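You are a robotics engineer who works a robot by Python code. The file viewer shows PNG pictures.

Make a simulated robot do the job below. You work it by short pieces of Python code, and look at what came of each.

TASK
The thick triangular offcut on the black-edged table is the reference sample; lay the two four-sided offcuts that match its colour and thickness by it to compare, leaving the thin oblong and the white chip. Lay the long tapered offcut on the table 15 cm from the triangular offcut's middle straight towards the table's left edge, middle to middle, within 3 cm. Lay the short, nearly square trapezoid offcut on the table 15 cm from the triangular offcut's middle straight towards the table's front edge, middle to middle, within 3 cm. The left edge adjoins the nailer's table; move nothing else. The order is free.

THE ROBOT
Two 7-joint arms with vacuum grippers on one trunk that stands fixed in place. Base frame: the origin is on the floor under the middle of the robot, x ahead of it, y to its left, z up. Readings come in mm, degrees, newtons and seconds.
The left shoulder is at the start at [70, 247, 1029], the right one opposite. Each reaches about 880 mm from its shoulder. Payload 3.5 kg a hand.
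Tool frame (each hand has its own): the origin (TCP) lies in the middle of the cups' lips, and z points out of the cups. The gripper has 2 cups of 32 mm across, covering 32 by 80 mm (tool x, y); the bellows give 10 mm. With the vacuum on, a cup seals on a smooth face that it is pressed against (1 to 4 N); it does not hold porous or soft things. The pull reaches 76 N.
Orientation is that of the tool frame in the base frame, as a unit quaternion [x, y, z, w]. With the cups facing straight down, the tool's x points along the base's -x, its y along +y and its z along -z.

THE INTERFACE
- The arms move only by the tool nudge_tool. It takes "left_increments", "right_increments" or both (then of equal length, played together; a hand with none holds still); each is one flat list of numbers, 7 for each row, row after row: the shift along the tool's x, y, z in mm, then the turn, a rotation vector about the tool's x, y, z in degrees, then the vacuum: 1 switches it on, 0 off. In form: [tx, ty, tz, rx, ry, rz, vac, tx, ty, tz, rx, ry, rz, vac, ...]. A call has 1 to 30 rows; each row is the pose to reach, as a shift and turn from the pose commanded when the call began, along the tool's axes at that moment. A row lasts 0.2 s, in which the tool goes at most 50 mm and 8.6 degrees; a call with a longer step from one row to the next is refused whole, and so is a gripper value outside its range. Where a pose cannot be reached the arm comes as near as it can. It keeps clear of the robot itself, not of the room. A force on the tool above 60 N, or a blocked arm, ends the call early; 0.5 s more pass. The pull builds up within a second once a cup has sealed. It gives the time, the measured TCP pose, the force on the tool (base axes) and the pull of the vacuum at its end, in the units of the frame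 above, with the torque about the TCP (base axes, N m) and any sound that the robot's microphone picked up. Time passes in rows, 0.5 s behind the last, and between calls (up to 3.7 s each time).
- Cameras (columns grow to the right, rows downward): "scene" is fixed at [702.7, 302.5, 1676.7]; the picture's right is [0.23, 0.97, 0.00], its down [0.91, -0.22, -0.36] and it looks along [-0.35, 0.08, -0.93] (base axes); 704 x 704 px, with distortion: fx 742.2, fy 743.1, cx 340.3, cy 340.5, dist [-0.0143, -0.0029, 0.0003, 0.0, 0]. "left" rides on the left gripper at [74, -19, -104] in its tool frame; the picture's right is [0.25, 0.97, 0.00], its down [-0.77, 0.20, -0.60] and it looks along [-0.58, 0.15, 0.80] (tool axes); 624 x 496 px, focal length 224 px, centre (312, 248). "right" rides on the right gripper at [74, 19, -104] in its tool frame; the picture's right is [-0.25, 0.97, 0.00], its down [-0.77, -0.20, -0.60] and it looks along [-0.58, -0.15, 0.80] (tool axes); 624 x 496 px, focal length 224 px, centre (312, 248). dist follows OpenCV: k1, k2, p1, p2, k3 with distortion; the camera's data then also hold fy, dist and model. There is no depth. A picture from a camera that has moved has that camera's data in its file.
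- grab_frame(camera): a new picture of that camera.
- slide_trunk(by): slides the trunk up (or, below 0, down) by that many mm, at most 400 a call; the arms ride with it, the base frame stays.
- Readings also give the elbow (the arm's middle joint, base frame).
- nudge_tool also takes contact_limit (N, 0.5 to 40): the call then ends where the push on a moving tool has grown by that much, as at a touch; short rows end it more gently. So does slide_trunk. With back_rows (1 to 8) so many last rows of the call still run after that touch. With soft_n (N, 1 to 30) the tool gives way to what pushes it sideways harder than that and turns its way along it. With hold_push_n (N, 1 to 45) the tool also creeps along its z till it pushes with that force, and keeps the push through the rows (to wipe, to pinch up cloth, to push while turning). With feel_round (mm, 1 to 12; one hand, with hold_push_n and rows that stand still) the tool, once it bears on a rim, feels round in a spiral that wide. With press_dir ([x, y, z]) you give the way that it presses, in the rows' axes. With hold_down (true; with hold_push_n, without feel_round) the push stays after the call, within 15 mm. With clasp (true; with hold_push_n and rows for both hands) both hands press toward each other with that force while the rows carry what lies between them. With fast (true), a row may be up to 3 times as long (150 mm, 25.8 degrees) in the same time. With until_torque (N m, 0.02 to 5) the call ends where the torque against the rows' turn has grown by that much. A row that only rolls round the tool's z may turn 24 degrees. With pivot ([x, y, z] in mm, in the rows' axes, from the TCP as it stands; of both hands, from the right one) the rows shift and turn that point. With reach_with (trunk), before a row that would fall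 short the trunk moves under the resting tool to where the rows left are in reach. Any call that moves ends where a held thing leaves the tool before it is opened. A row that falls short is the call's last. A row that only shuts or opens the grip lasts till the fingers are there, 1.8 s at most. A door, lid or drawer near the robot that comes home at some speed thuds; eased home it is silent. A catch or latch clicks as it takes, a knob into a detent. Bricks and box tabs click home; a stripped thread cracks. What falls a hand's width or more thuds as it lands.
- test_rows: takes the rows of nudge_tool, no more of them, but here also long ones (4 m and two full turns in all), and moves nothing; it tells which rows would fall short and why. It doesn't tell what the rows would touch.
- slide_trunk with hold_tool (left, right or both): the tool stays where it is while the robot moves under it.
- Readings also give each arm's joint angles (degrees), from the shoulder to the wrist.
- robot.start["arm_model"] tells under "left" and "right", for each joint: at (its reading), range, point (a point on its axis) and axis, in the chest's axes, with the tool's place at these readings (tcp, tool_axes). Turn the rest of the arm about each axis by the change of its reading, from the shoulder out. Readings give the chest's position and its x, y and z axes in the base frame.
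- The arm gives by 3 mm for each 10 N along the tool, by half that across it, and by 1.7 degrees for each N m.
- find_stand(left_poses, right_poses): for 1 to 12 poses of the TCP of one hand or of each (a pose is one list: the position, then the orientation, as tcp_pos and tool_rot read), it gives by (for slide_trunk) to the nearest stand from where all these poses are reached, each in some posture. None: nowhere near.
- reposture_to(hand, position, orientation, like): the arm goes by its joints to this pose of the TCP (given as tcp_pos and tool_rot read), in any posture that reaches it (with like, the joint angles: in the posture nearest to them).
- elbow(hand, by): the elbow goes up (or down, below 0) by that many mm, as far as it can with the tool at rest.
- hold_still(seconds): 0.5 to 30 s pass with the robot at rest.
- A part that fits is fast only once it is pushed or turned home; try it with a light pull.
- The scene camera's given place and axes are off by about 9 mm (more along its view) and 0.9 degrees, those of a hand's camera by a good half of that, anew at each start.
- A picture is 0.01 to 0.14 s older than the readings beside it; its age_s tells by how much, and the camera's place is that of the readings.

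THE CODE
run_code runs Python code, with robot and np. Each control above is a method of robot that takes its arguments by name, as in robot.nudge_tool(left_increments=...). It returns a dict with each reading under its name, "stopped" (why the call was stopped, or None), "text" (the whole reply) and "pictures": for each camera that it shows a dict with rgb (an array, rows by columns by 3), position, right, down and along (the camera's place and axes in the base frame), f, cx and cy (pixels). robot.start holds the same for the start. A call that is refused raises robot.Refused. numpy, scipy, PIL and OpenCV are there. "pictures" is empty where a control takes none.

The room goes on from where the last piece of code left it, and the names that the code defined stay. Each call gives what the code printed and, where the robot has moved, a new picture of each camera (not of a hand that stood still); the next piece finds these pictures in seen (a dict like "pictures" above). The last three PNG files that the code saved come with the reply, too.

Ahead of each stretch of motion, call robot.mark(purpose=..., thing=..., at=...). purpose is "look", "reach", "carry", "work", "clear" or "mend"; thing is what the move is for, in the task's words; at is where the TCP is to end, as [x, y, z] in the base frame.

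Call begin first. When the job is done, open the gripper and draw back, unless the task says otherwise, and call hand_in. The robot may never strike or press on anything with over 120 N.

Request:
begin()

```text
The code runs in /workdir/runs/start0.
clock: 0.0
left_tcp_pos: [334.0, 486.1, 1023.4]
left_tool_rot: [0.0, 1.0, 0.0, 0.001]
left_wrist_force: [0.3, 0.2, -0.4]
left_wrist_torque: [0.0, 0.0, 0.03]
left_pull: 0.0
left_joint angles: [157.9, -8.2, -66.3, 118.6, -40.5, -52.3, -30.3]
left_elbow: [215.6, 225.7, 1354.5]
right_tcp_pos: [511.2, 74.7, 981.7]
right_tool_rot: [0.0, 1.0, 0.0, 0.0]
right_wrist_force: [0.3, 0.0, -0.1]
right_wrist_torque: [0.02, -0.01, 0.04]
right_pull: 0.1
right_joint angles: [132.2, -12.1, 64.3, 70.9, 71.0, -50.1, -8.1]
right_elbow: [333.7, -144.8, 1249.8]
trunk travel left (down, up): [-525.0, 315.0]
chest position: [0.4, 1.0, 1029.6]
chest axes: [[1.0, 0.0004, -0.0001], [-0.0004, 1.0, -0.0002], [0.0001, 0.0002, 1.0]]
at 0 s; pictures: scene, right, left
```

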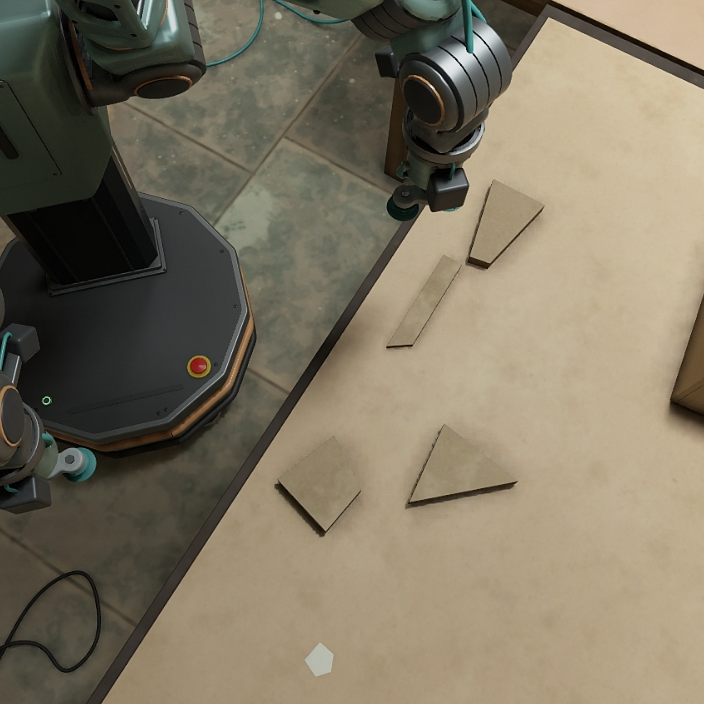

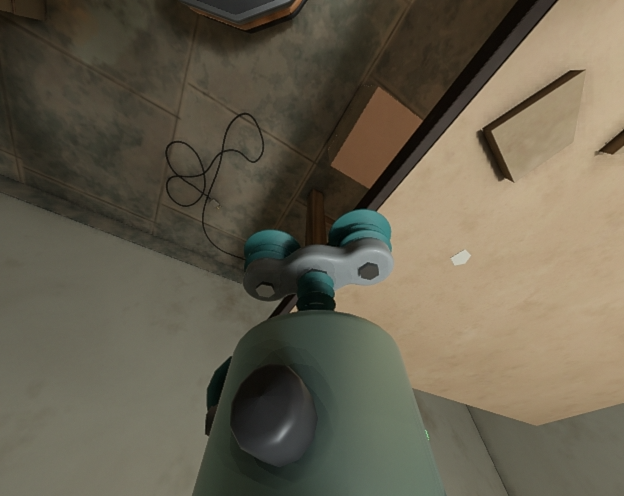

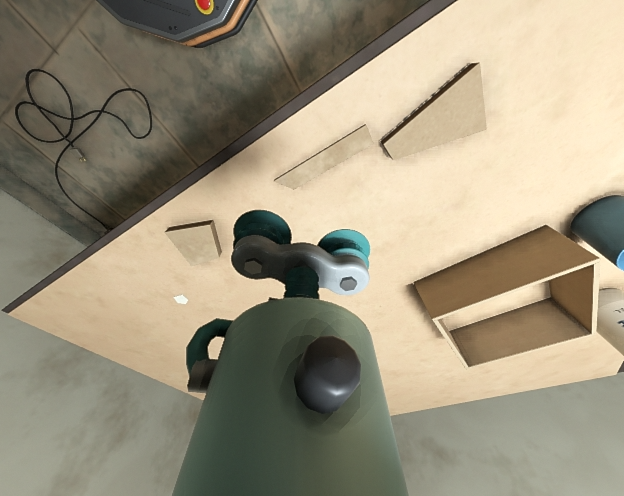

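```python
from PIL import Image
import numpy as np, cv2
S=robot.start
print(S.keys())
for k,p in S['pictures'].items():
    print(k,{a:(b if a!='rgb' else b.shape) for a,b in p.items()})
print(S['arm_model'])
p=S['pictures']
Image.fromarray(p['scene']['rgb']).resize((1408,1408),Image.LANCZOS).save('scene.png')
Image.fromarray(p['left']['rgb']).resize((1560,1240),Image.LANCZOS).save('left.png')
Image.fromarray(p['right']['rgb']).resize((1560,1240),Image.LANCZOS).save('right.png')
```

```text
dict_keys(['stopped', 'text', 'clock', 'left_tcp_pos', 'left_tool_rot', 'left_wrist_force', 'left_wrist_torque', 'left_pull', 'left_joint angles', 'left_elbow', 'right_tcp_pos', 'right_tool_rot', 'right_wrist_force', 'right_wrist_torque', 'right_pull', 'right_joint angles', 'right_elbow', 'trunk travel left (down, up)', 'chest position', 'chest axes', 'pictures', 'arm_model'])
scene {'position': array([ 702.7,  302.5, 1676.7]), 'right': array([0.231, 0.973, 0.   ]), 'down': array([ 0.9087, -0.2157, -0.3574]), 'along': array([-0.3477,  0.0825, -0.934 ]), 'f': 742.2, 'cx': 340.3, 'cy': 340.5, 'fy': 743.1, 'dist': array([-0.0143, -0.0029,  0.0003,  0.    ,  0.    ]), 'model': 'radial', 'age_s': 0.1, 'rgb': (704, 704, 3)}
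right {'position': array([ 437.3,   95. , 1083.9]), 'right': array([2.514e-01, 9.679e-01, 1.000e-04]), 'down': array([ 0.7712, -0.2004,  0.6042]), 'along': array([ 0.5848, -0.1518, -0.7968]), 'f': 223.8, 'cx': 312.0, 'cy': 248.0, 'age_s': 0.112, 'rgb': (496, 624, 3)}
left {'position': array([ 261.7,  467.1, 1127.9]), 'right': array([-2.547e-01,  9.670e-01,  8.000e-04]), 'down': array([0.7712, 0.2026, 0.6035]), 'along': array([ 0.5835,  0.1542, -0.7974]), 'f': 223.8, 'cx': 312.0, 'cy': 248.0, 'age_s': 0.111, 'rgb': (496, 624, 3)}
{'left': {'at': [157.92, -8.21, -66.32, 118.63, -40.48, -52.25, -30.3], 'range': [[-66.0, 170.0], [-23.0, 147.0], [-147.0, 147.0], [2.0, 144.0], [-84.0, 84.0], [-115.0, 115.0], [-172.0, 172.0]], 'point': [[69.9, 174.0, 0.1], [69.9, 246.5, 0.1], [109.7, 231.2, 98.4], [215.8, 223.7, 326.9], [281.3, 454.5, 232.2], [334.3, 485.5, 184.7], [334.3, 485.5, 129.7]], 'axis': [[0.0, -1.0, -0.0002], [-0.9267, -0.0001, 0.3758], [-0.372, 0.1429, -0.9172], [-0.8271, 0.3974, 0.3974], [0.5284, 0.3089, 0.7908], [0.5048, -0.8632, -0.0001], [-0.0001, -0.0002, 1.0]], 'slides': [False, False, False, False, False, False, False], 'tcp': [334.4, 485.6, -5.3], 'tool_axes': [[-1.0, -0.0004, -0.0001], [-0.0004, 1.0, 0.0002], [0.0001, 0.0002, -1.0]]}, 'right': {'at': [132.18, -12.07, 64.29, 70.88, 71.03, -50.1, -8.15], 'range': [[-66.0, 170.0], [-23.0, 147.0], [-147.0, 147.0], [2.0, 144.0], [-84.0, 84.0], [-115.0, 115.0], [-172.0, 172.0]], 'point': [[69.9, -174.4, 0.1], [69.9, -246.9, 0.0], [147.5, -224.5, 70.4], [333.4, -144.8, 220.7], [450.6, 83.1, 191.3], [509.6, 74.7, 141.5], [509.6, 74.7, 86.5]], 'axis': [[0.0, -1.0, -0.0002], [0.6716, 0.0001, -0.7409], [0.7245, 0.209, 0.6568], [-0.6723, 0.4241, 0.6067], [-0.6349, 0.0911, -0.7672], [-0.1414, -0.99, -0.0005], [0.0001, 0.0005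, -1.0]], 'slides': [False, False, False, False, False, False, False], 'tcp': [509.7, 74.8, -48.5], 'tool_axes': [[-1.0, -0.0004, -0.0001], [-0.0004, 1.0, 0.0005], [0.0001, 0.0005, -1.0]]}}
at 0 s; pictures: scene.png, left.png, right.png
```

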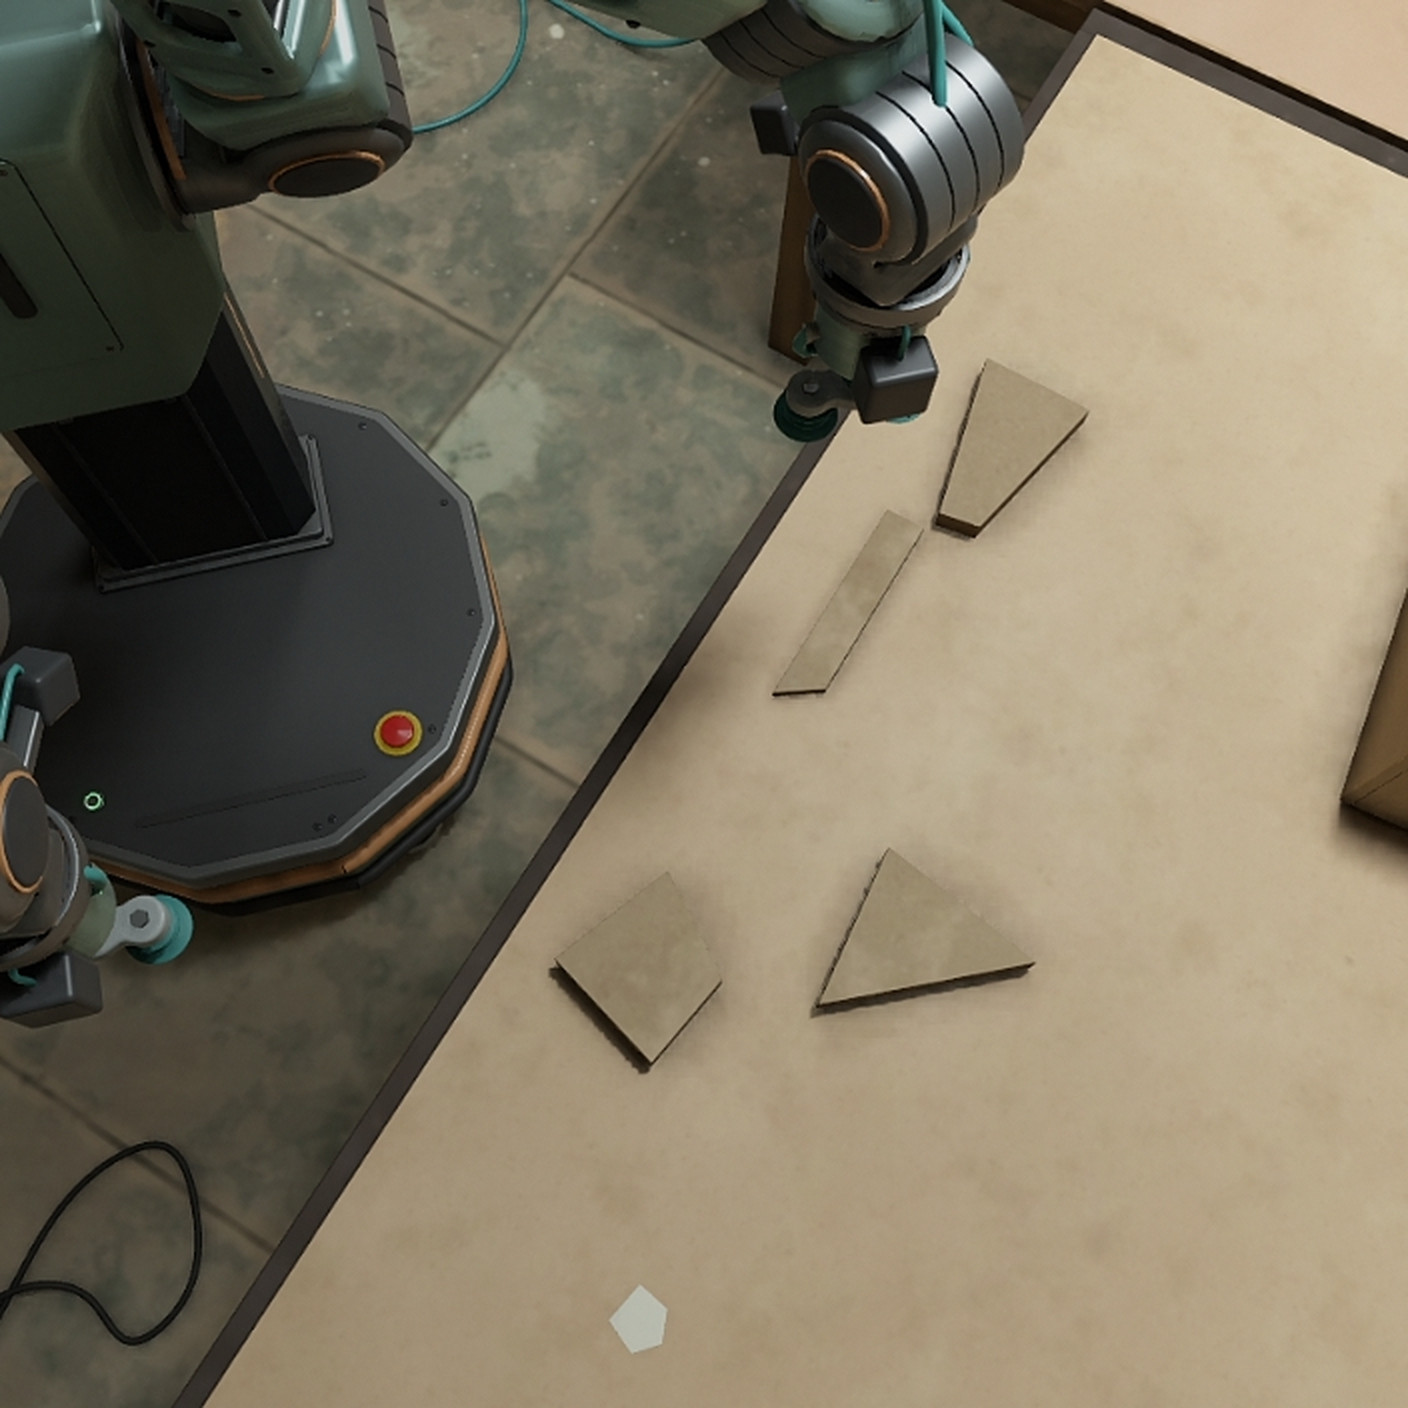

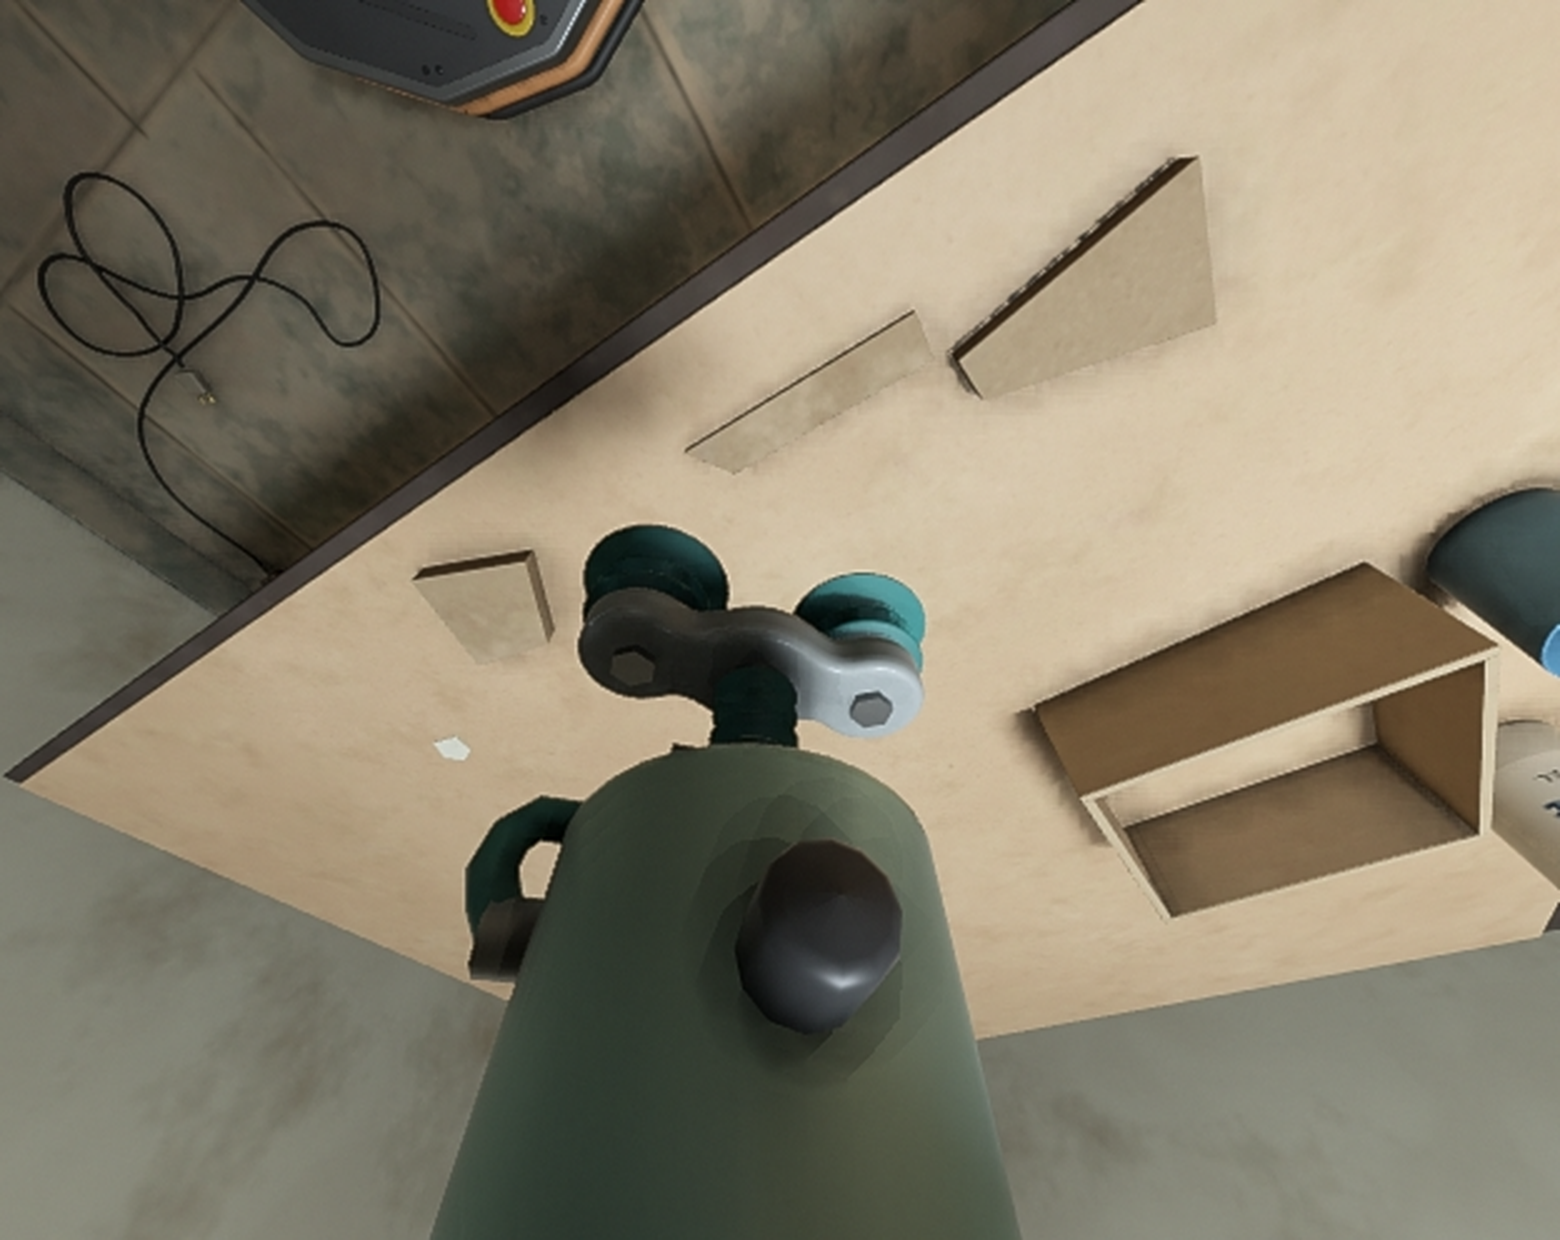

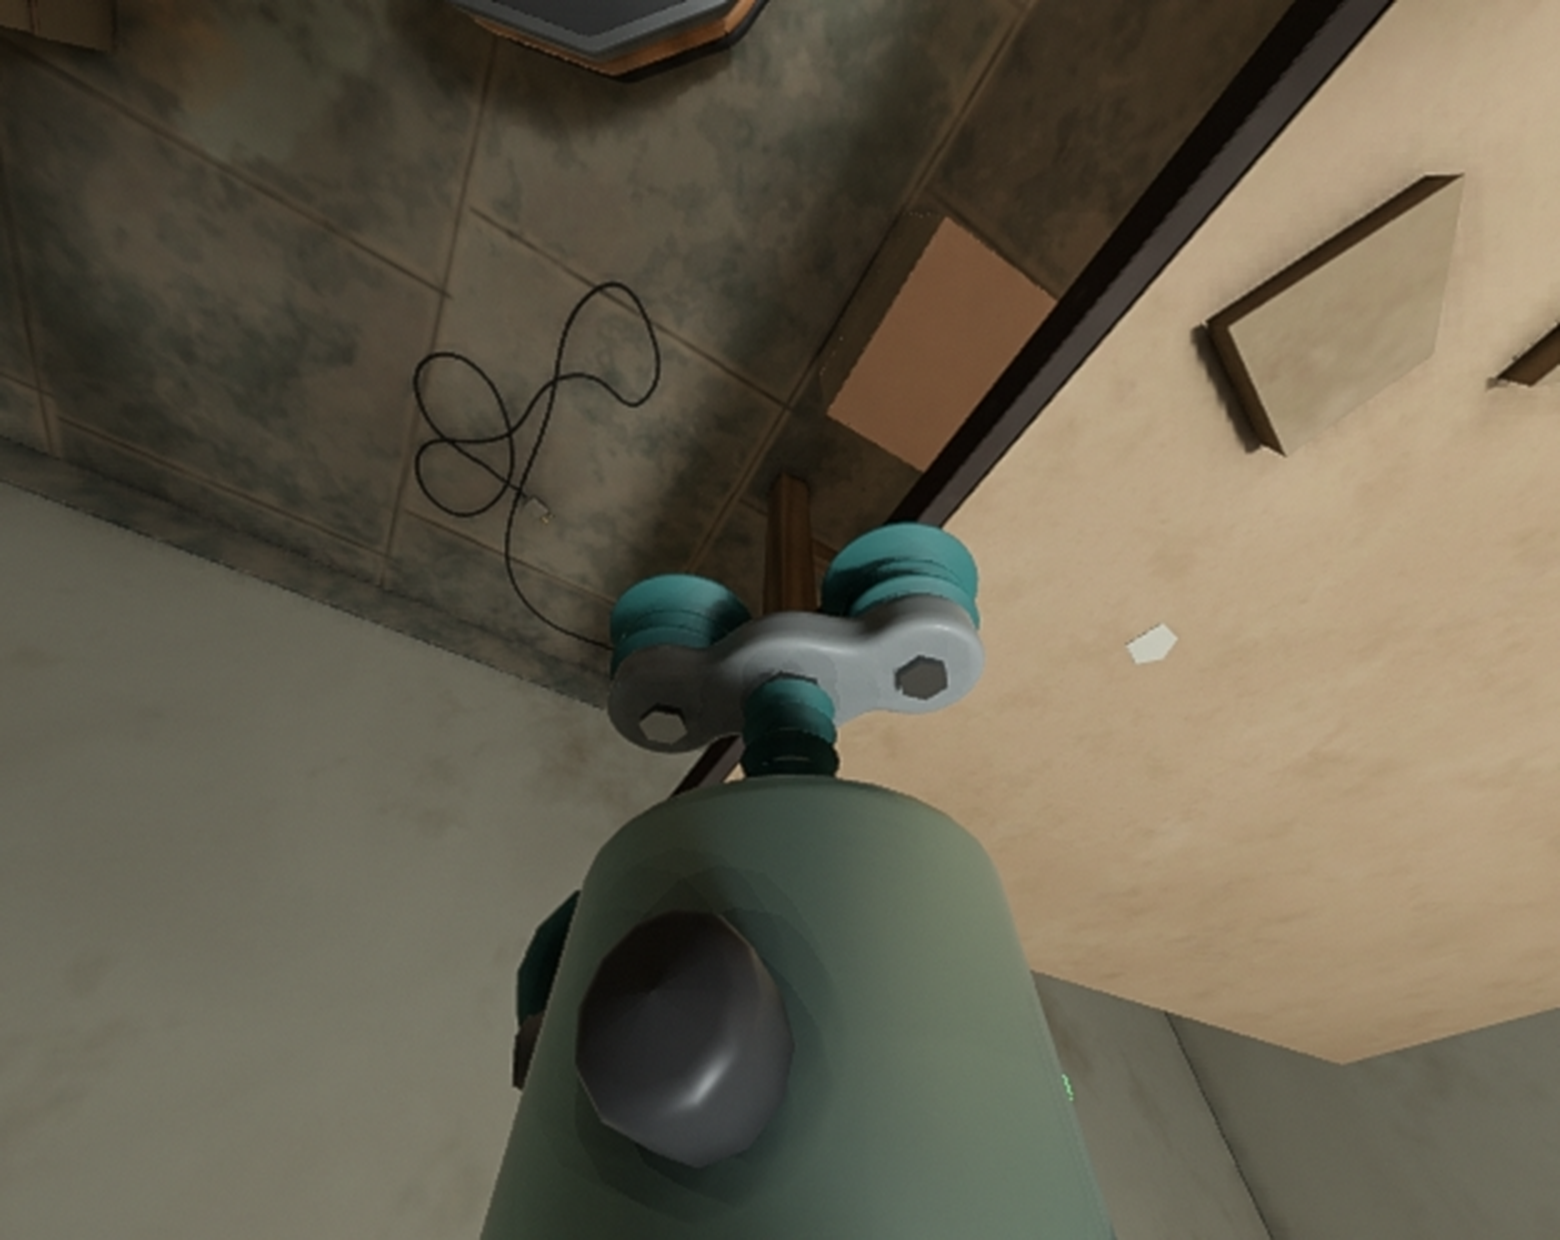

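```python
from PIL import ImageDraw
def crop(pic,x0,y0,x1,y1,s,step=10):
    rgb=pic['rgb'] if isinstance(pic,dict) else pic
    im=Image.fromarray(rgb[y0:y1,x0:x1]).resize(((x1-x0)*s,(y1-y0)*s),Image.BICUBIC)
    d=ImageDraw.Draw(im)
    for x in range((x0//step+1)*step,x1,step):
        X=(x-x0+.5)*s; d.line([(X,0),(X,8)],fill=(255,0,0)); d.text((X+2,8),str(x),fill=(255,0,0))
    for y in range((y0//step+1)*step,y1,step):
        Y=(y-y0+.5)*s; d.line([(0,Y),(8,Y)],fill=(255,0,0)); d.text((10,Y-4),str(y),fill=(255,0,0))
    return im
P0=S['pictures']
crop(P0['scene'],260,410,530,550,5).save('a.png')
crop(P0['scene'],370,165,560,360,6).save('b.png')
crop(P0['left'],150,50,500,280,4).save('c.png')
```

```text
at 0 s; pictures: a.png, b.png, c.png
```

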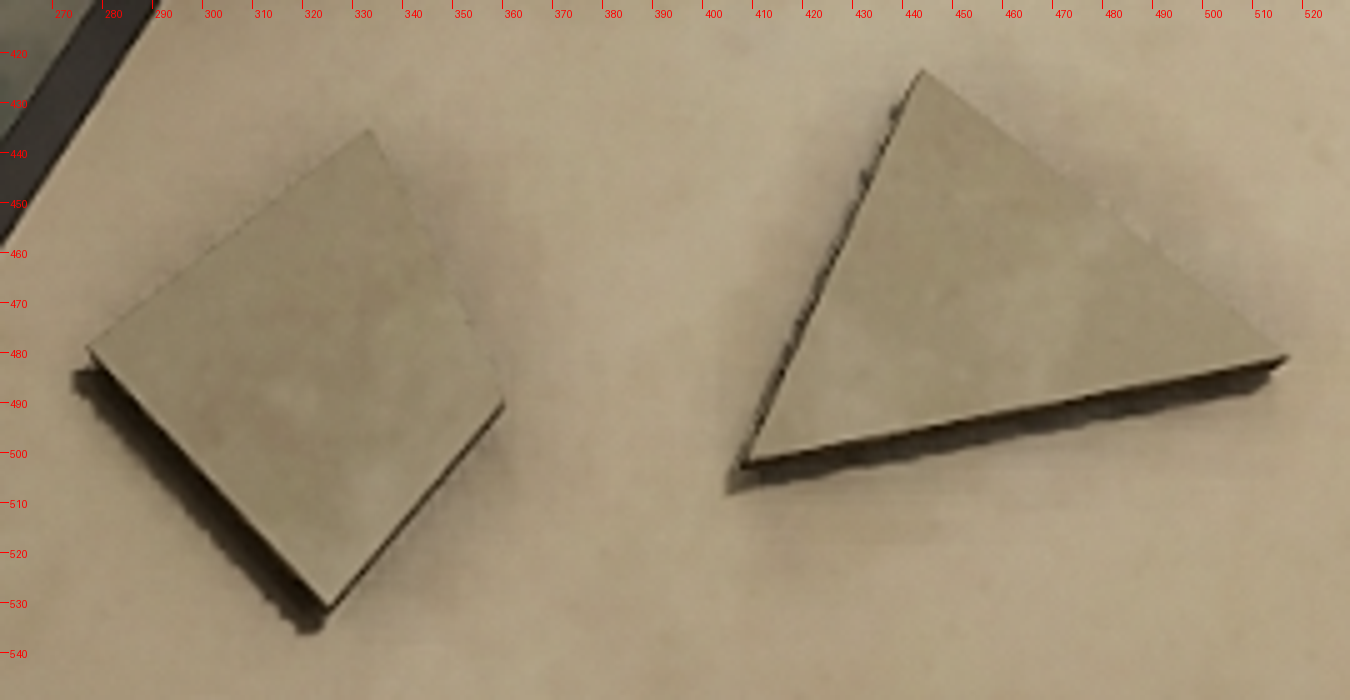

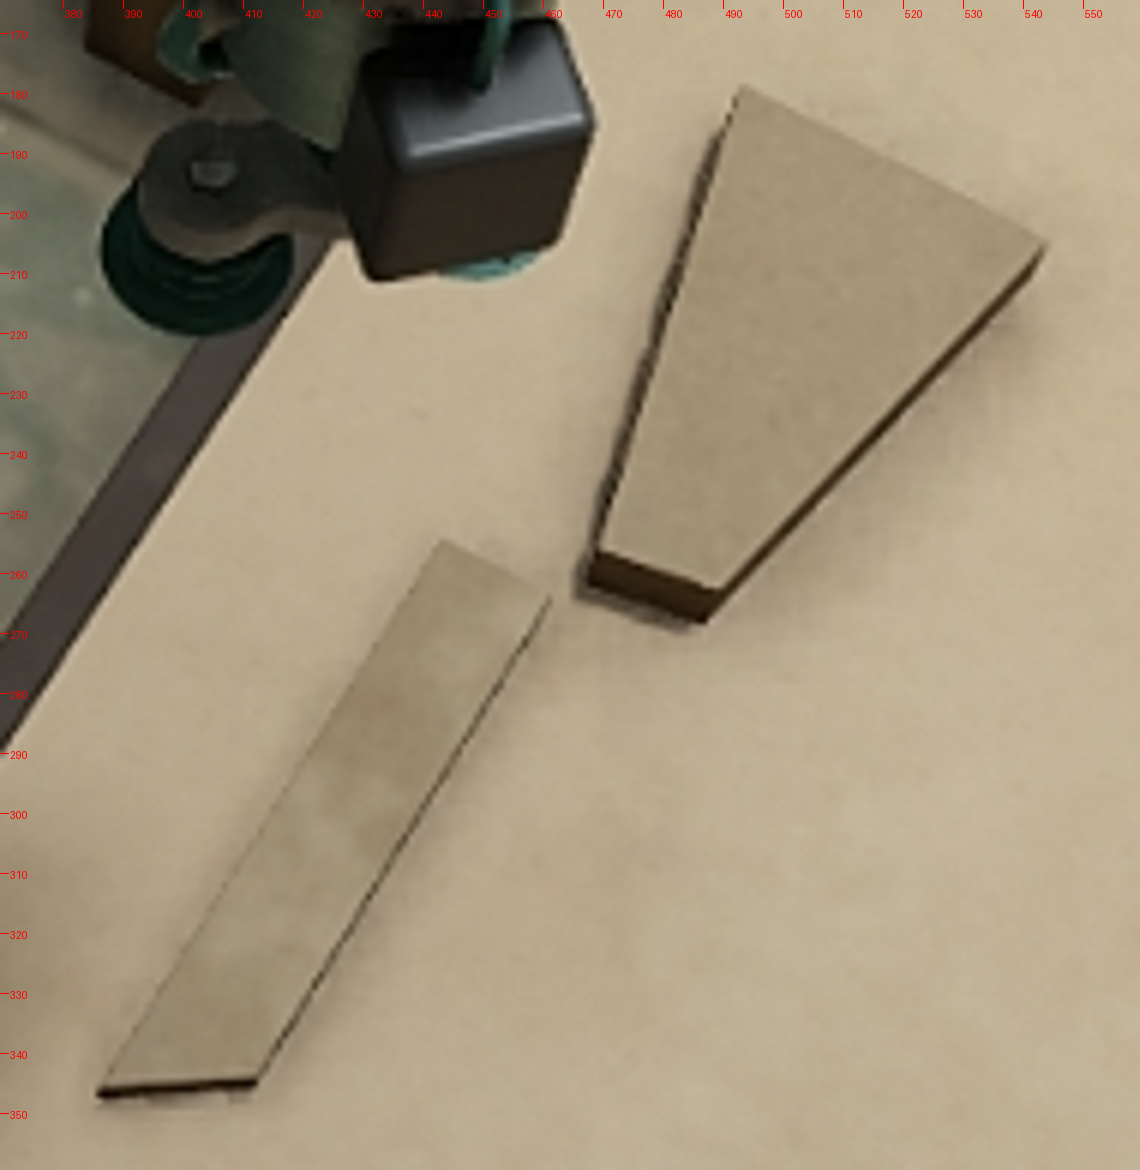

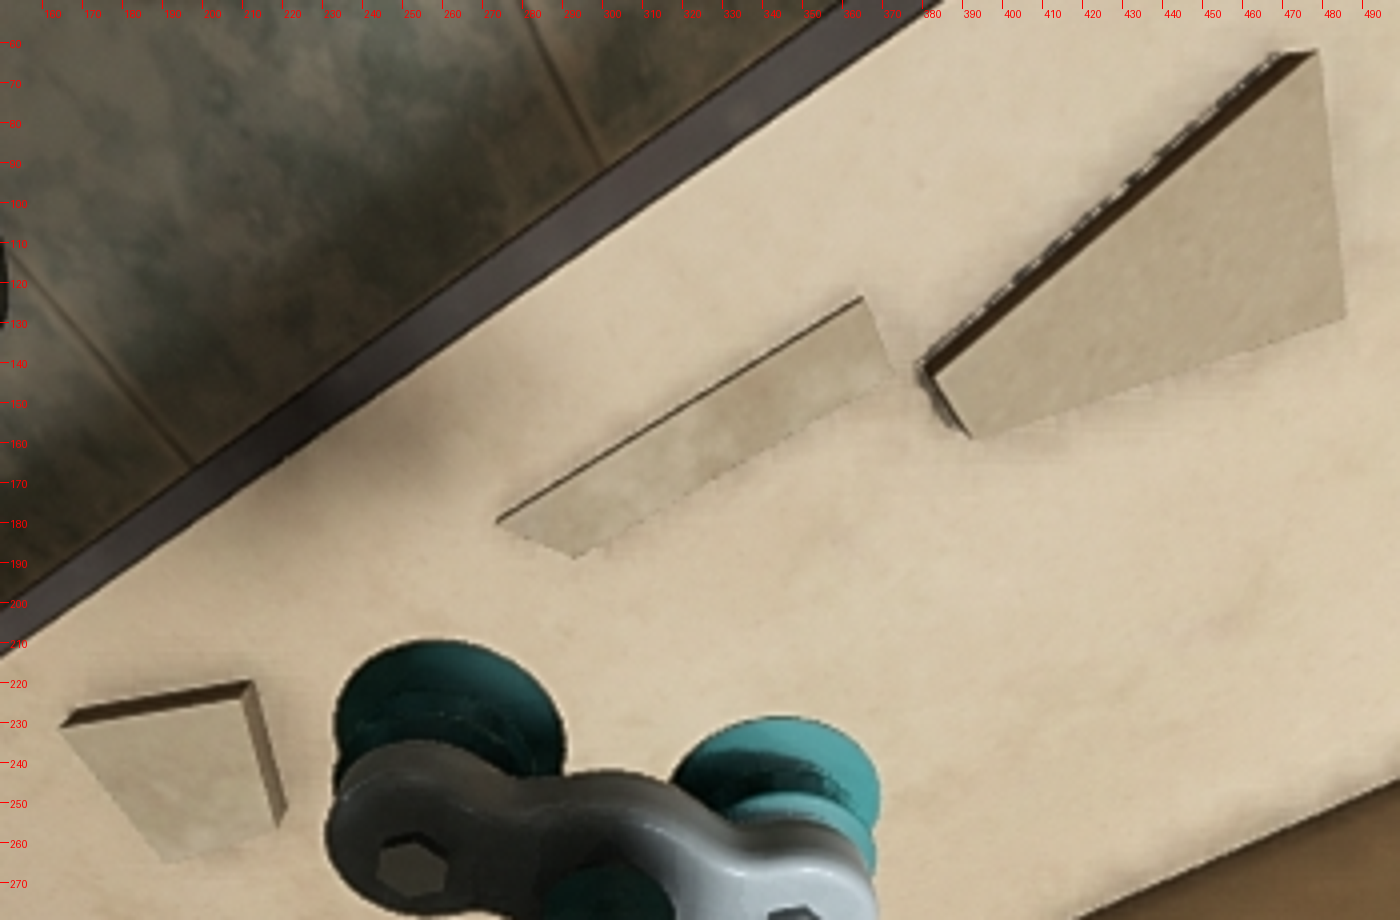

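```python
def ray(pic,uv):
    u,v=uv
    f=pic['f']; fy=pic.get('fy',f)
    if 'dist' in pic:
        K=np.array([[f,0,pic['cx']],[0,fy,pic['cy']],[0,0,1.]])
        x,y=cv2.undistortPoints(np.array([[[u,v]]],float),K,np.array(pic['dist'],float))[0,0]
    else:
        x,y=(u-pic['cx'])/f,(v-pic['cy'])/fy
    d=x*np.array(pic['right'])+y*np.array(pic['down'])+np.array(pic['along'])
    return np.array(pic['position'],float),d/np.linalg.norm(d)
def onz(pic,uv,z):
    o,d=ray(pic,uv); return o+d*(z-o[2])/d[2]
def tri(obs):
    A=np.zeros((3,3));b=np.zeros(3);rs=[ray(p,uv) for p,uv in obs]
    for o,d in rs:
        M=np.eye(3)-np.outer(d,d);A+=M;b+=M@o
    X=np.linalg.solve(A,b)
    return X,[np.linalg.norm(np.cross(X-o,d)) for o,d in rs]
def proj(pic,X):
    r=np.array(X,float)-pic['position']
    x,y=r@pic['right']/(r@pic['along']),r@pic['down']/(r@pic['along'])
    if 'dist' in pic:
        k1,k2,p1,p2,k3=pic['dist'];r2=x*x+y*y
        s=1+k1*r2+k2*r2*r2
        x,y=x*s+2*p1*x*y+p2*(r2+2*x*x),y*s+p1*(r2+2*y*y)+2*p2*x*y
    return np.array([pic['cx']+pic['f']*x,pic['cy']+pic.get('fy',pic['f'])*y])
np.set_printoptions(precision=1,suppress=True)
def cp(x,y,x0,y0,s): return (x0+x/s-.5,y0+y/s-.5)
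sc=P0['scene'];L=P0['left'];R=P0['right']
sq_s=[cp(x,y,260,410,5) for x,y in [(370,128),(505,400),(329,607),(87,346)]]
tr_s=[cp(x,y,260,410,5) for x,y in [(922,69),(1289,354),(748,458)]]
lg_s=[cp(x,y,370,165,6) for x,y in [(740,84),(1047,242),(720,591),(598,549)]]
ob_s=[cp(x,y,370,165,6) for x,y in [(443,538),(552,594),(257,1077),(98,1089)]]
lg_l=[cp(x,y,150,50,4) for x,y in [(1318,51),(1347,316),(973,438),(934,376)]]
ob_l=[cp(x,y,150,50,4) for x,y in [(864,298),(896,378),(576,558),(498,524)]]
sq_l=[cp(x,y,150,50,4) for x,y in [(243,696),(278,828),(166,864),(61,727)]]
sq_r=[cp(x,y,0,0,2.5) for x,y in [(1464,176),(1435,355),(1287,456),(1228,325)]]
for n,a,b in [('long',lg_s,lg_l),('ob',ob_s,ob_l),('sq',sq_s,sq_l)]:
    for u,v in zip(a,b): print(n,*tri([(sc,u),(L,v)]))
for u,v,w in zip(sq_s,sq_l,sq_r): print('sq S-R',*tri([(sc,u),(R,w)]),'L-R',*tri([(L,v),(R,w)]))
chip_s=(319.5,659.5);chip_l=cp(452,748,0,0,2.5);chip_r=cp(1152,644,0,0,2.5)
print(tri([(sc,chip_s),(L,chip_l)]),tri([(sc,chip_s),(R,chip_r)]),tri([(L,chip_l),(R,chip_r)]))
crop(R,440,40,624,290,5).save('a.png')
crop(sc,480,0,704,120,6).save('b.png')
```

```text
long [203.9 633.1 821.4] [np.float64(1.0309843377765429), np.float64(1.0309843377764643)]
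long [254.6 690.3 813.8] [np.float64(0.934000669390288), np.float64(0.9340006693902246)]
long [318.7 595.5 808.4] [np.float64(1.658956479285817), np.float64(1.6589564792857747)]
long [303.7 572.6 810.3] [np.float64(2.221469257301406), np.float64(2.2214692573016284)]
ob [289.1 543.4 800.7] [np.float64(2.5816680072298586), np.float64(2.5816680072298754)]
ob [308.4 562.5 802.7] [np.float64(2.7838457779080614), np.float64(2.783845777908006)]
ob [400.7 471.4 794.7] [np.float64(3.0692762435361196), np.float64(3.069276243536065)]
ob [395.4 439.  792.8] [np.float64(3.9550598809496518), np.float64(3.9550598809495727)]
sq [494.4 346.9 799.4] [np.float64(3.390838817086039), np.float64(3.390838817086247)]
sq [564.9 362.7 799.9] [np.float64(3.023601680803809), np.float64(3.0236016808038144)]
sq [601.6 311.1 800.6] [np.float64(2.3442623924917676), np.float64(2.344262392491784)]
sq [530.5 269.9 799.4] [np.float64(3.627568575884524), np.float64(3.6275685758845193)]
sq S-R [496.2 343.4 816.3] [np.float64(0.8922340349717279), np.float64(0.8922340349717325)] L-R [495.2 352.5 804.8] [np.float64(3.0237188191035522), np.float64(3.0237188191035416)]
sq S-R [565.1 359.7 815.6] [np.float64(1.631876893064404), np.float64(1.6318768930644996)] L-R [564.9 367.6 805.8] [np.float64(3.4394995840446456), np.float64(3.4394995840445026)]
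sq S-R [600.7 310.2 813.7] [np.float64(2.1146446395142044), np.float64(2.1146446395143204)] L-R [600.6 315.7 806.1] [np.float64(2.80126973346711), np.float64(2.8012697334671772)]
sq S-R [529.9 268.7 814.7] [np.float64(2.287093660175015), np.float64(2.28709366017501)] L-R [530.1 276.2 804. ] [np.float64(1.7280599903134217), np.float64(1.7280599903135467)]
(array([733.6, 273.3, 783.9]), [np.float64(1.8748924243978058), np.float64(1.874892424398003)]) (array([731.5, 273.6, 794.9]), [np.float64(1.9679909380961405), np.float64(1.9679909380960612)]) (array([732.5, 277.1, 788.7]), [np.float64(2.926894940607141), np.float64(2.926894940607203)])
at 0 s; pictures: a.png, b.png
```

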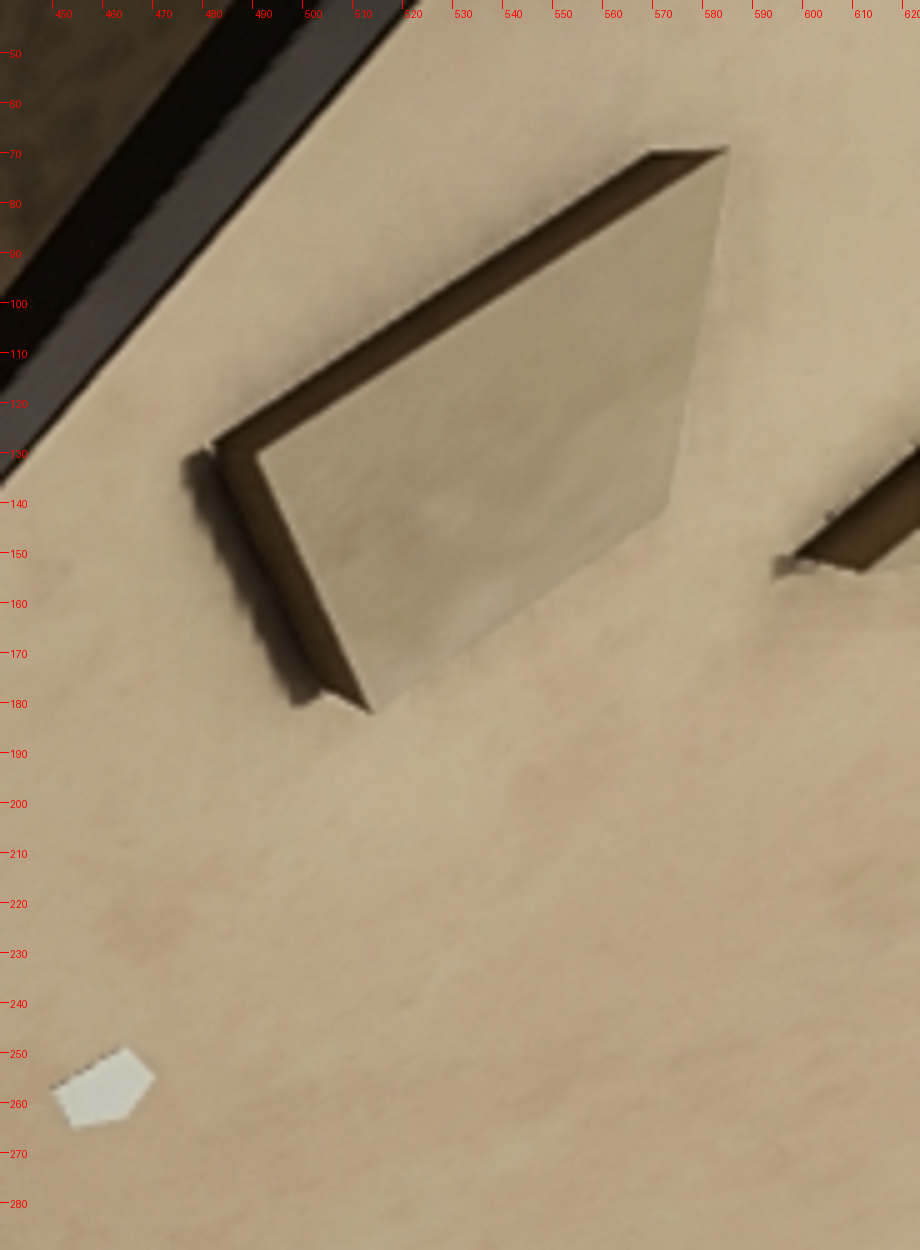

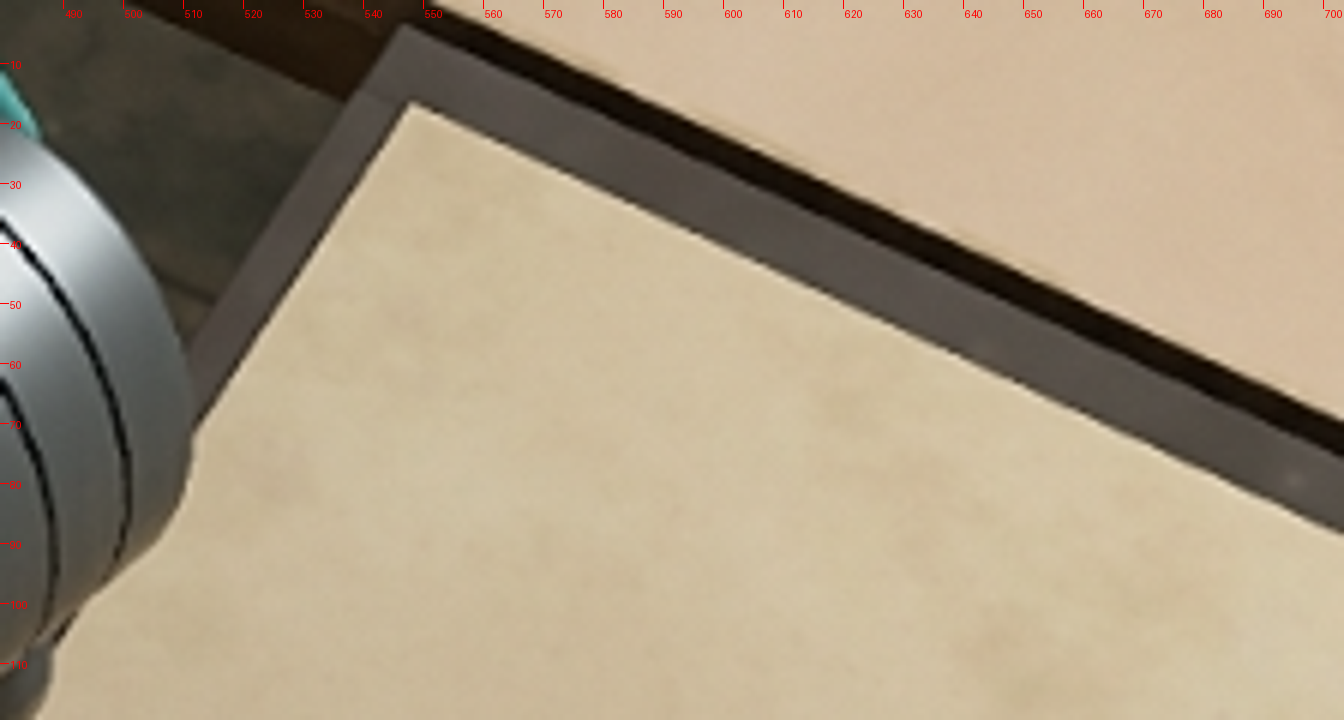

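```python
from scipy.optimize import least_squares
from scipy.spatial.transform import Rotation as Ro
sq_r=[cp(x,y,440,40,5) for x,y in [(729,147),(667,510),(374,713),(256,455)]]
def adj(pic,e):
    # e: shift (cam axes) 3, rotvec (cam axes, deg) 3
    M=np.array([pic['right'],pic['down'],pic['along']]).T
    U,_,Vt=np.linalg.svd(M);M=U@Vt
    M2=M@Ro.from_rotvec(np.radians(e[3:6])).as_matrix()
    q=dict(pic);q['position']=np.array(pic['position'])+M@e[:3]
    q['right'],q['down'],q['along']=M2.T
    return q
# subpixel edge points of the front edge (inner border light/black)
def edgepts(pic,a,b,n=20,w=5):
    g=cv2.cvtColor(pic['rgb'],cv2.COLOR_RGB2GRAY).astype(np.float32)
    a=np.array(a,float);b=np.array(b,float);t=(b-a)/np.linalg.norm(b-a);nn=np.array([-t[1],t[0]])
    out=[]
    from scipy.ndimage import map_coordinates
    for s in np.linspace(0,1,n):
        c=a+(b-a)*s;k=np.arange(-w,w+.01,.1)
        pr=np.mean([map_coordinates(g,[c[1]+k*nn[1]+j*t[1],c[0]+k*nn[0]+j*t[0]],order=1) for j in(-1,0,1)],0)
        gr=np.abs(np.gradient(pr));i=np.argmax(np.convolve(gr,np.ones(9),'same'))
        sl=slice(max(0,i-12),i+13)
        out.append(c+nn*(gr[sl]@k[sl])/gr[sl].sum())
    return np.array(out)
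fe_s=np.vstack([edgepts(sc,(103,700),(414,222),25,4),edgepts(sc,(514,67),(545,20),4,4)])
le_s=edgepts(sc,(553,18.5),(700,86.5),12,4)
fe_l=edgepts(L,(14,307),(452,3),25,3)
fe_r=edgepts(R,(382,206),(553,5),15,3)
for pic,e in[(sc,fe_s),(L,fe_l),(R,fe_r),(sc,le_s)]:
    X=np.array([onz(pic,u,790) for u in e])[:,:2];c=X.mean(0);v=np.linalg.svd(X-c)[2]
    print(c,np.degrees(np.arctan2(v[0,1],v[0,0])),((X-c)@v[1]).std())
def unpack(p):
    return dict(es=p[0:6],el=p[6:12],er=p[12:18],zt=p[18],th=p[19],tho=p[20],ang=p[21],df=p[22],dl=p[23],pts=p[24:].reshape(-1,2))
sq_bot_r=[cp(651,152,440,40,5),cp(212,443,440,40,5)]
sq_bot_l=[cp(251,680,150,50,4)]
def res(p):
    q=unpack(p);a=adj(sc,q['es']);l=adj(L,q['el']);r=adj(R,q['er']);o=[]
    zt=q['zt'];z=zt+q['th'];pt=q['pts']
    def ob(pic,X,uv,s=.6): o.extend((proj(pic,X)-uv)/s)
    for i in range(4):
        X=[*pt[i],z];ob(a,X,lg_s[i]);ob(l,X,lg_l[i])
        X=[*pt[4+i],z];ob(a,X,sq_s[i]);ob(l,X,sq_l[i]);ob(r,X,sq_r[i])
        X=[*pt[8+i],zt+q['tho']];ob(a,X,ob_s[i]);ob(l,X,ob_l[i])
    X=[*pt[12],zt+1.5];ob(a,X,chip_s);ob(l,X,chip_l);ob(r,X,chip_r)
    ob(r,[*pt[4],zt],sq_bot_r[0]);ob(r,[*pt[7],zt],sq_bot_r[1]);ob(l,[*pt[4],zt],sq_bot_l[0])
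    ob(a,[*pt[2],zt],cp(705,624,370,165,6))
    t=np.radians(q['ang']);nb=np.array([np.cos(t),np.sin(t)]);nl=np.array([-np.sin(t),np.cos(t)])
    for pic,e in[(a,fe_s),(l,fe_l),(r,fe_r)]:
        o.extend([(onz(pic,u,zt)[:2]@nb-q['df'])/2.5 for u in e[::2]])
    o.extend([(onz(a,u,zt)[:2]@nl-q['dl'])/2.5 for u in le_s[::2]])
    o.extend(q['es']/np.array([5,5,8,.55,.55,.55]));o.extend(q['el']/np.array([3,3,4,.3,.3,.3]));o.extend(q['er']/np.array([3,3,4,.3,.3,.3]))
    return np.array(o)
p0=np.r_[np.zeros(18),790,15,4,42,500,600,np.array([onz(sc,u,805)[:2] for u in lg_s+sq_s+ob_s+[chip_s]]).ravel()]
sol=least_squares(res,p0);q=unpack(sol.x)
np.set_printoptions(precision=2)
print(sol.cost,len(sol.fun));print(q)
print(np.sqrt(np.diag(np.linalg.inv(sol.jac.T@sol.jac)))[:28])
```

```text
[419.3 329.8] 135.36641271961756 0.05888995128327759
[422.7 334. ] 135.03208036477017 0.07235532921297953
[510.5 248.7] 134.5495032960789 0.02115075435128926
[ 19.8 907.6] 44.39369501797525 0.06817918495481785
10.125391195872853 130
{'es': array([-0.02, -0.46,  2.58, -0.11,  0.46,  0.23]), 'el': array([ 0.37,  2.27, -2.9 , -0.04,  0.02,  0.02]), 'er': array([-0.72, -1.65,  3.12, -0.12, -0.07, -0.27]), 'zt': np.float64(786.9019255734621), 'th': np.float64(16.575901545218436), 'tho': np.float64(7.450943390244922), 'ang': np.float64(44.99061829145047), 'df': np.float64(535.7561674598138), 'dl': np.float64(633.0138781676723), 'pts': array([[199.41, 646.63],
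       [254.27, 701.79],
       [320.91, 602.15],
       [305.26, 579.33],
       [496.55, 349.81],
       [566.82, 365.76],
       [602.88, 314.61],
       [531.84, 273.47],
       [290.36, 549.44],
       [309.93, 569.37],
       [403.4 , 475.08],
       [397.92, 442.35],
       [733.9 , 276.38]])}
[4.07 4.12 5.74 0.27 0.26 0.23 2.7  2.39 2.93 0.23 0.22 0.22 2.58 2.38
 2.99 0.24 0.26 0.24 4.32 0.6  1.23 0.23 2.57 7.53 3.31 4.16 3.14 4.61]
at 0 s; pictures: none, as the robot has not moved
```

```python
A=adj(sc,q['es']);zt=q['zt'];ztop=zt+q['th']
def cen(P):
    P=np.array(P)[:,:2];x,y=P.T;x1,y1=np.roll(x,-1),np.roll(y,-1);c=x*y1-x1*y
    return np.array([((x+x1)*c).sum(),((y+y1)*c).sum()])/(3*c.sum())
TR=np.array([onz(A,u,ztop)[:2] for u in tr_s]);LG=q['pts'][:4];SQ=q['pts'][4:8];OB=q['pts'][8:12]
t=np.radians(q['ang']);nb=np.array([np.cos(t),np.sin(t)]);nl=np.array([-np.sin(t),np.cos(t)])
for n,P in[('tr',TR),('lg',LG),('sq',SQ),('ob',OB)]:
    e=np.roll(P,-1,0)-P
    T=np.c_[P@nl,P@nb]
    print(n,'centroid',cen(P),'vertex mean',P.mean(0),'sides',np.linalg.norm(e,axis=1),np.degrees(np.arctan2(e[:,1],e[:,0])))
    print('   table coords (left, back)',T.tolist(),'centre',cen(T),'bbox',(T.min(0)+T.max(0))/2)
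    print('   minrect',cv2.minAreaRect(P.astype(np.float32)))
cT=cen(TR);tg_l=cT+150*nl;tg_s=cT-150*nb
print('targets',tg_l,tg_s, 'front edge dist of sq target',tg_s@nb-q['df'])
def plan(pic,z,extra=[],name='a.png',x0=100,x1=850,y0=150,y1=850,s=1.6):
    W=int((y1-y0)*s);H=int((x1-x0)*s)
    yy,xx=np.meshgrid(y1-np.arange(W)/s,x1-np.arange(H)/s)
    r=np.stack([xx,yy,np.full_like(xx,z)],-1)-pic['position']
    d=r@pic['along'];x=r@pic['right']/d;y=r@pic['down']/d
    if 'dist' in pic:
        r2=x*x+y*y;k=1+pic['dist'][0]*r2+pic['dist'][1]*r2*r2;x=x*k;y=y*k
    u=pic['cx']+pic['f']*x;v=pic['cy']+pic.get('fy',pic['f'])*y
    u[d<=0]=-10
    im=Image.fromarray(cv2.remap(pic['rgb'],u.astype(np.float32),v.astype(np.float32),cv2.INTER_CUBIC));D=ImageDraw.Draw(im)
    for P,c in extra:
        pp=[((y1-b)*s,(x1-a)*s) for a,b in P]
        if len(pp)==1: D.ellipse([pp[0][0]-3,pp[0][1]-3,pp[0][0]+3,pp[0][1]+3],fill=c)
        else: D.line(pp+pp[:1],fill=c)
    im.save(name)
plan(A,ztop,[(TR,'red'),([cT],'red'),(LG-cen(LG)+tg_l,'blue'),(SQ-cen(SQ)+tg_s,'green'),([tg_l],'blue'),([tg_s],'green')])
```

```text
tr centroid [569.   482.25] vertex mean [569.   482.25] sides [107.67 130.28 103.09] [ 36.7  -93.05 140.37]
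   table coords (left, back) [[-21.82555215556688, 704.6207389371274], [-37.35199853296131, 811.1621984628937], [-124.46340152753693, 714.283727836599]] centre [-61.21 743.36] bbox [-73.14 757.89]
   minrect ((555.283447265625, 484.21942138671875), (130.28366088867188, 82.78206634521484), 86.9519271850586)
lg centroid [262.87 638.96] vertex mean [269.96 632.47] sides [ 77.79 119.87  27.67 125.43] [  45.15  -56.23 -124.46  147.55]
   table coords (left, back) [[316.32886873245883, 598.1926236458463], [316.5520124918756, 675.9862701483822], [198.9692546444041, 652.6667239127785], [193.9018940637698, 625.4640284911263]] centre [266.04 637.65] bbox [255.23 637.09]
   minrect ((270.2724304199219, 631.0156860351562), (77.79397583007812, 122.50470733642578), 45.154964447021484)
sq centroid [548.16 324.24] vertex mean [549.52 325.91] sides [72.06 62.58 82.1  84.11] [  12.79  -54.81 -149.92  114.81]
   table coords (left, back) [[-103.66078824478626, 598.4832208922097], [-142.06296483582332, 659.45854071973], [-203.73165475636299, 648.8020207839047], [-182.6032306200985, 569.4683101130018]] centre [-158.23  616.91] bbox [-153.7   614.46]
   minrect ((551.2973022460938, 328.79144287109375), (81.75226593017578, 84.1057357788086), 24.809955596923828)
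ob centroid [349.98 509.04] vertex mean [350.4  509.06] sides [ 27.93 132.77  33.18 151.78] [ 45.52 -45.25 -99.51 135.13]
   table coords (left, back) [[183.2938555544509, 593.7957777494895], [183.5534985402789, 621.7268571872537], [50.78387471188095, 621.1728449830479], [31.51290672504889, 594.1567685018038]] centre [112.58 607.4 ] bbox [107.53 607.76]
   minrect ((353.9251708984375, 505.85931396484375), (27.93162727355957, 151.97459411621094), 45.12689208984375)
targets [462.95 588.34] [462.91 376.21] front edge dist of sq target 57.59938761906005
at 0 s; pictures: a.png
```

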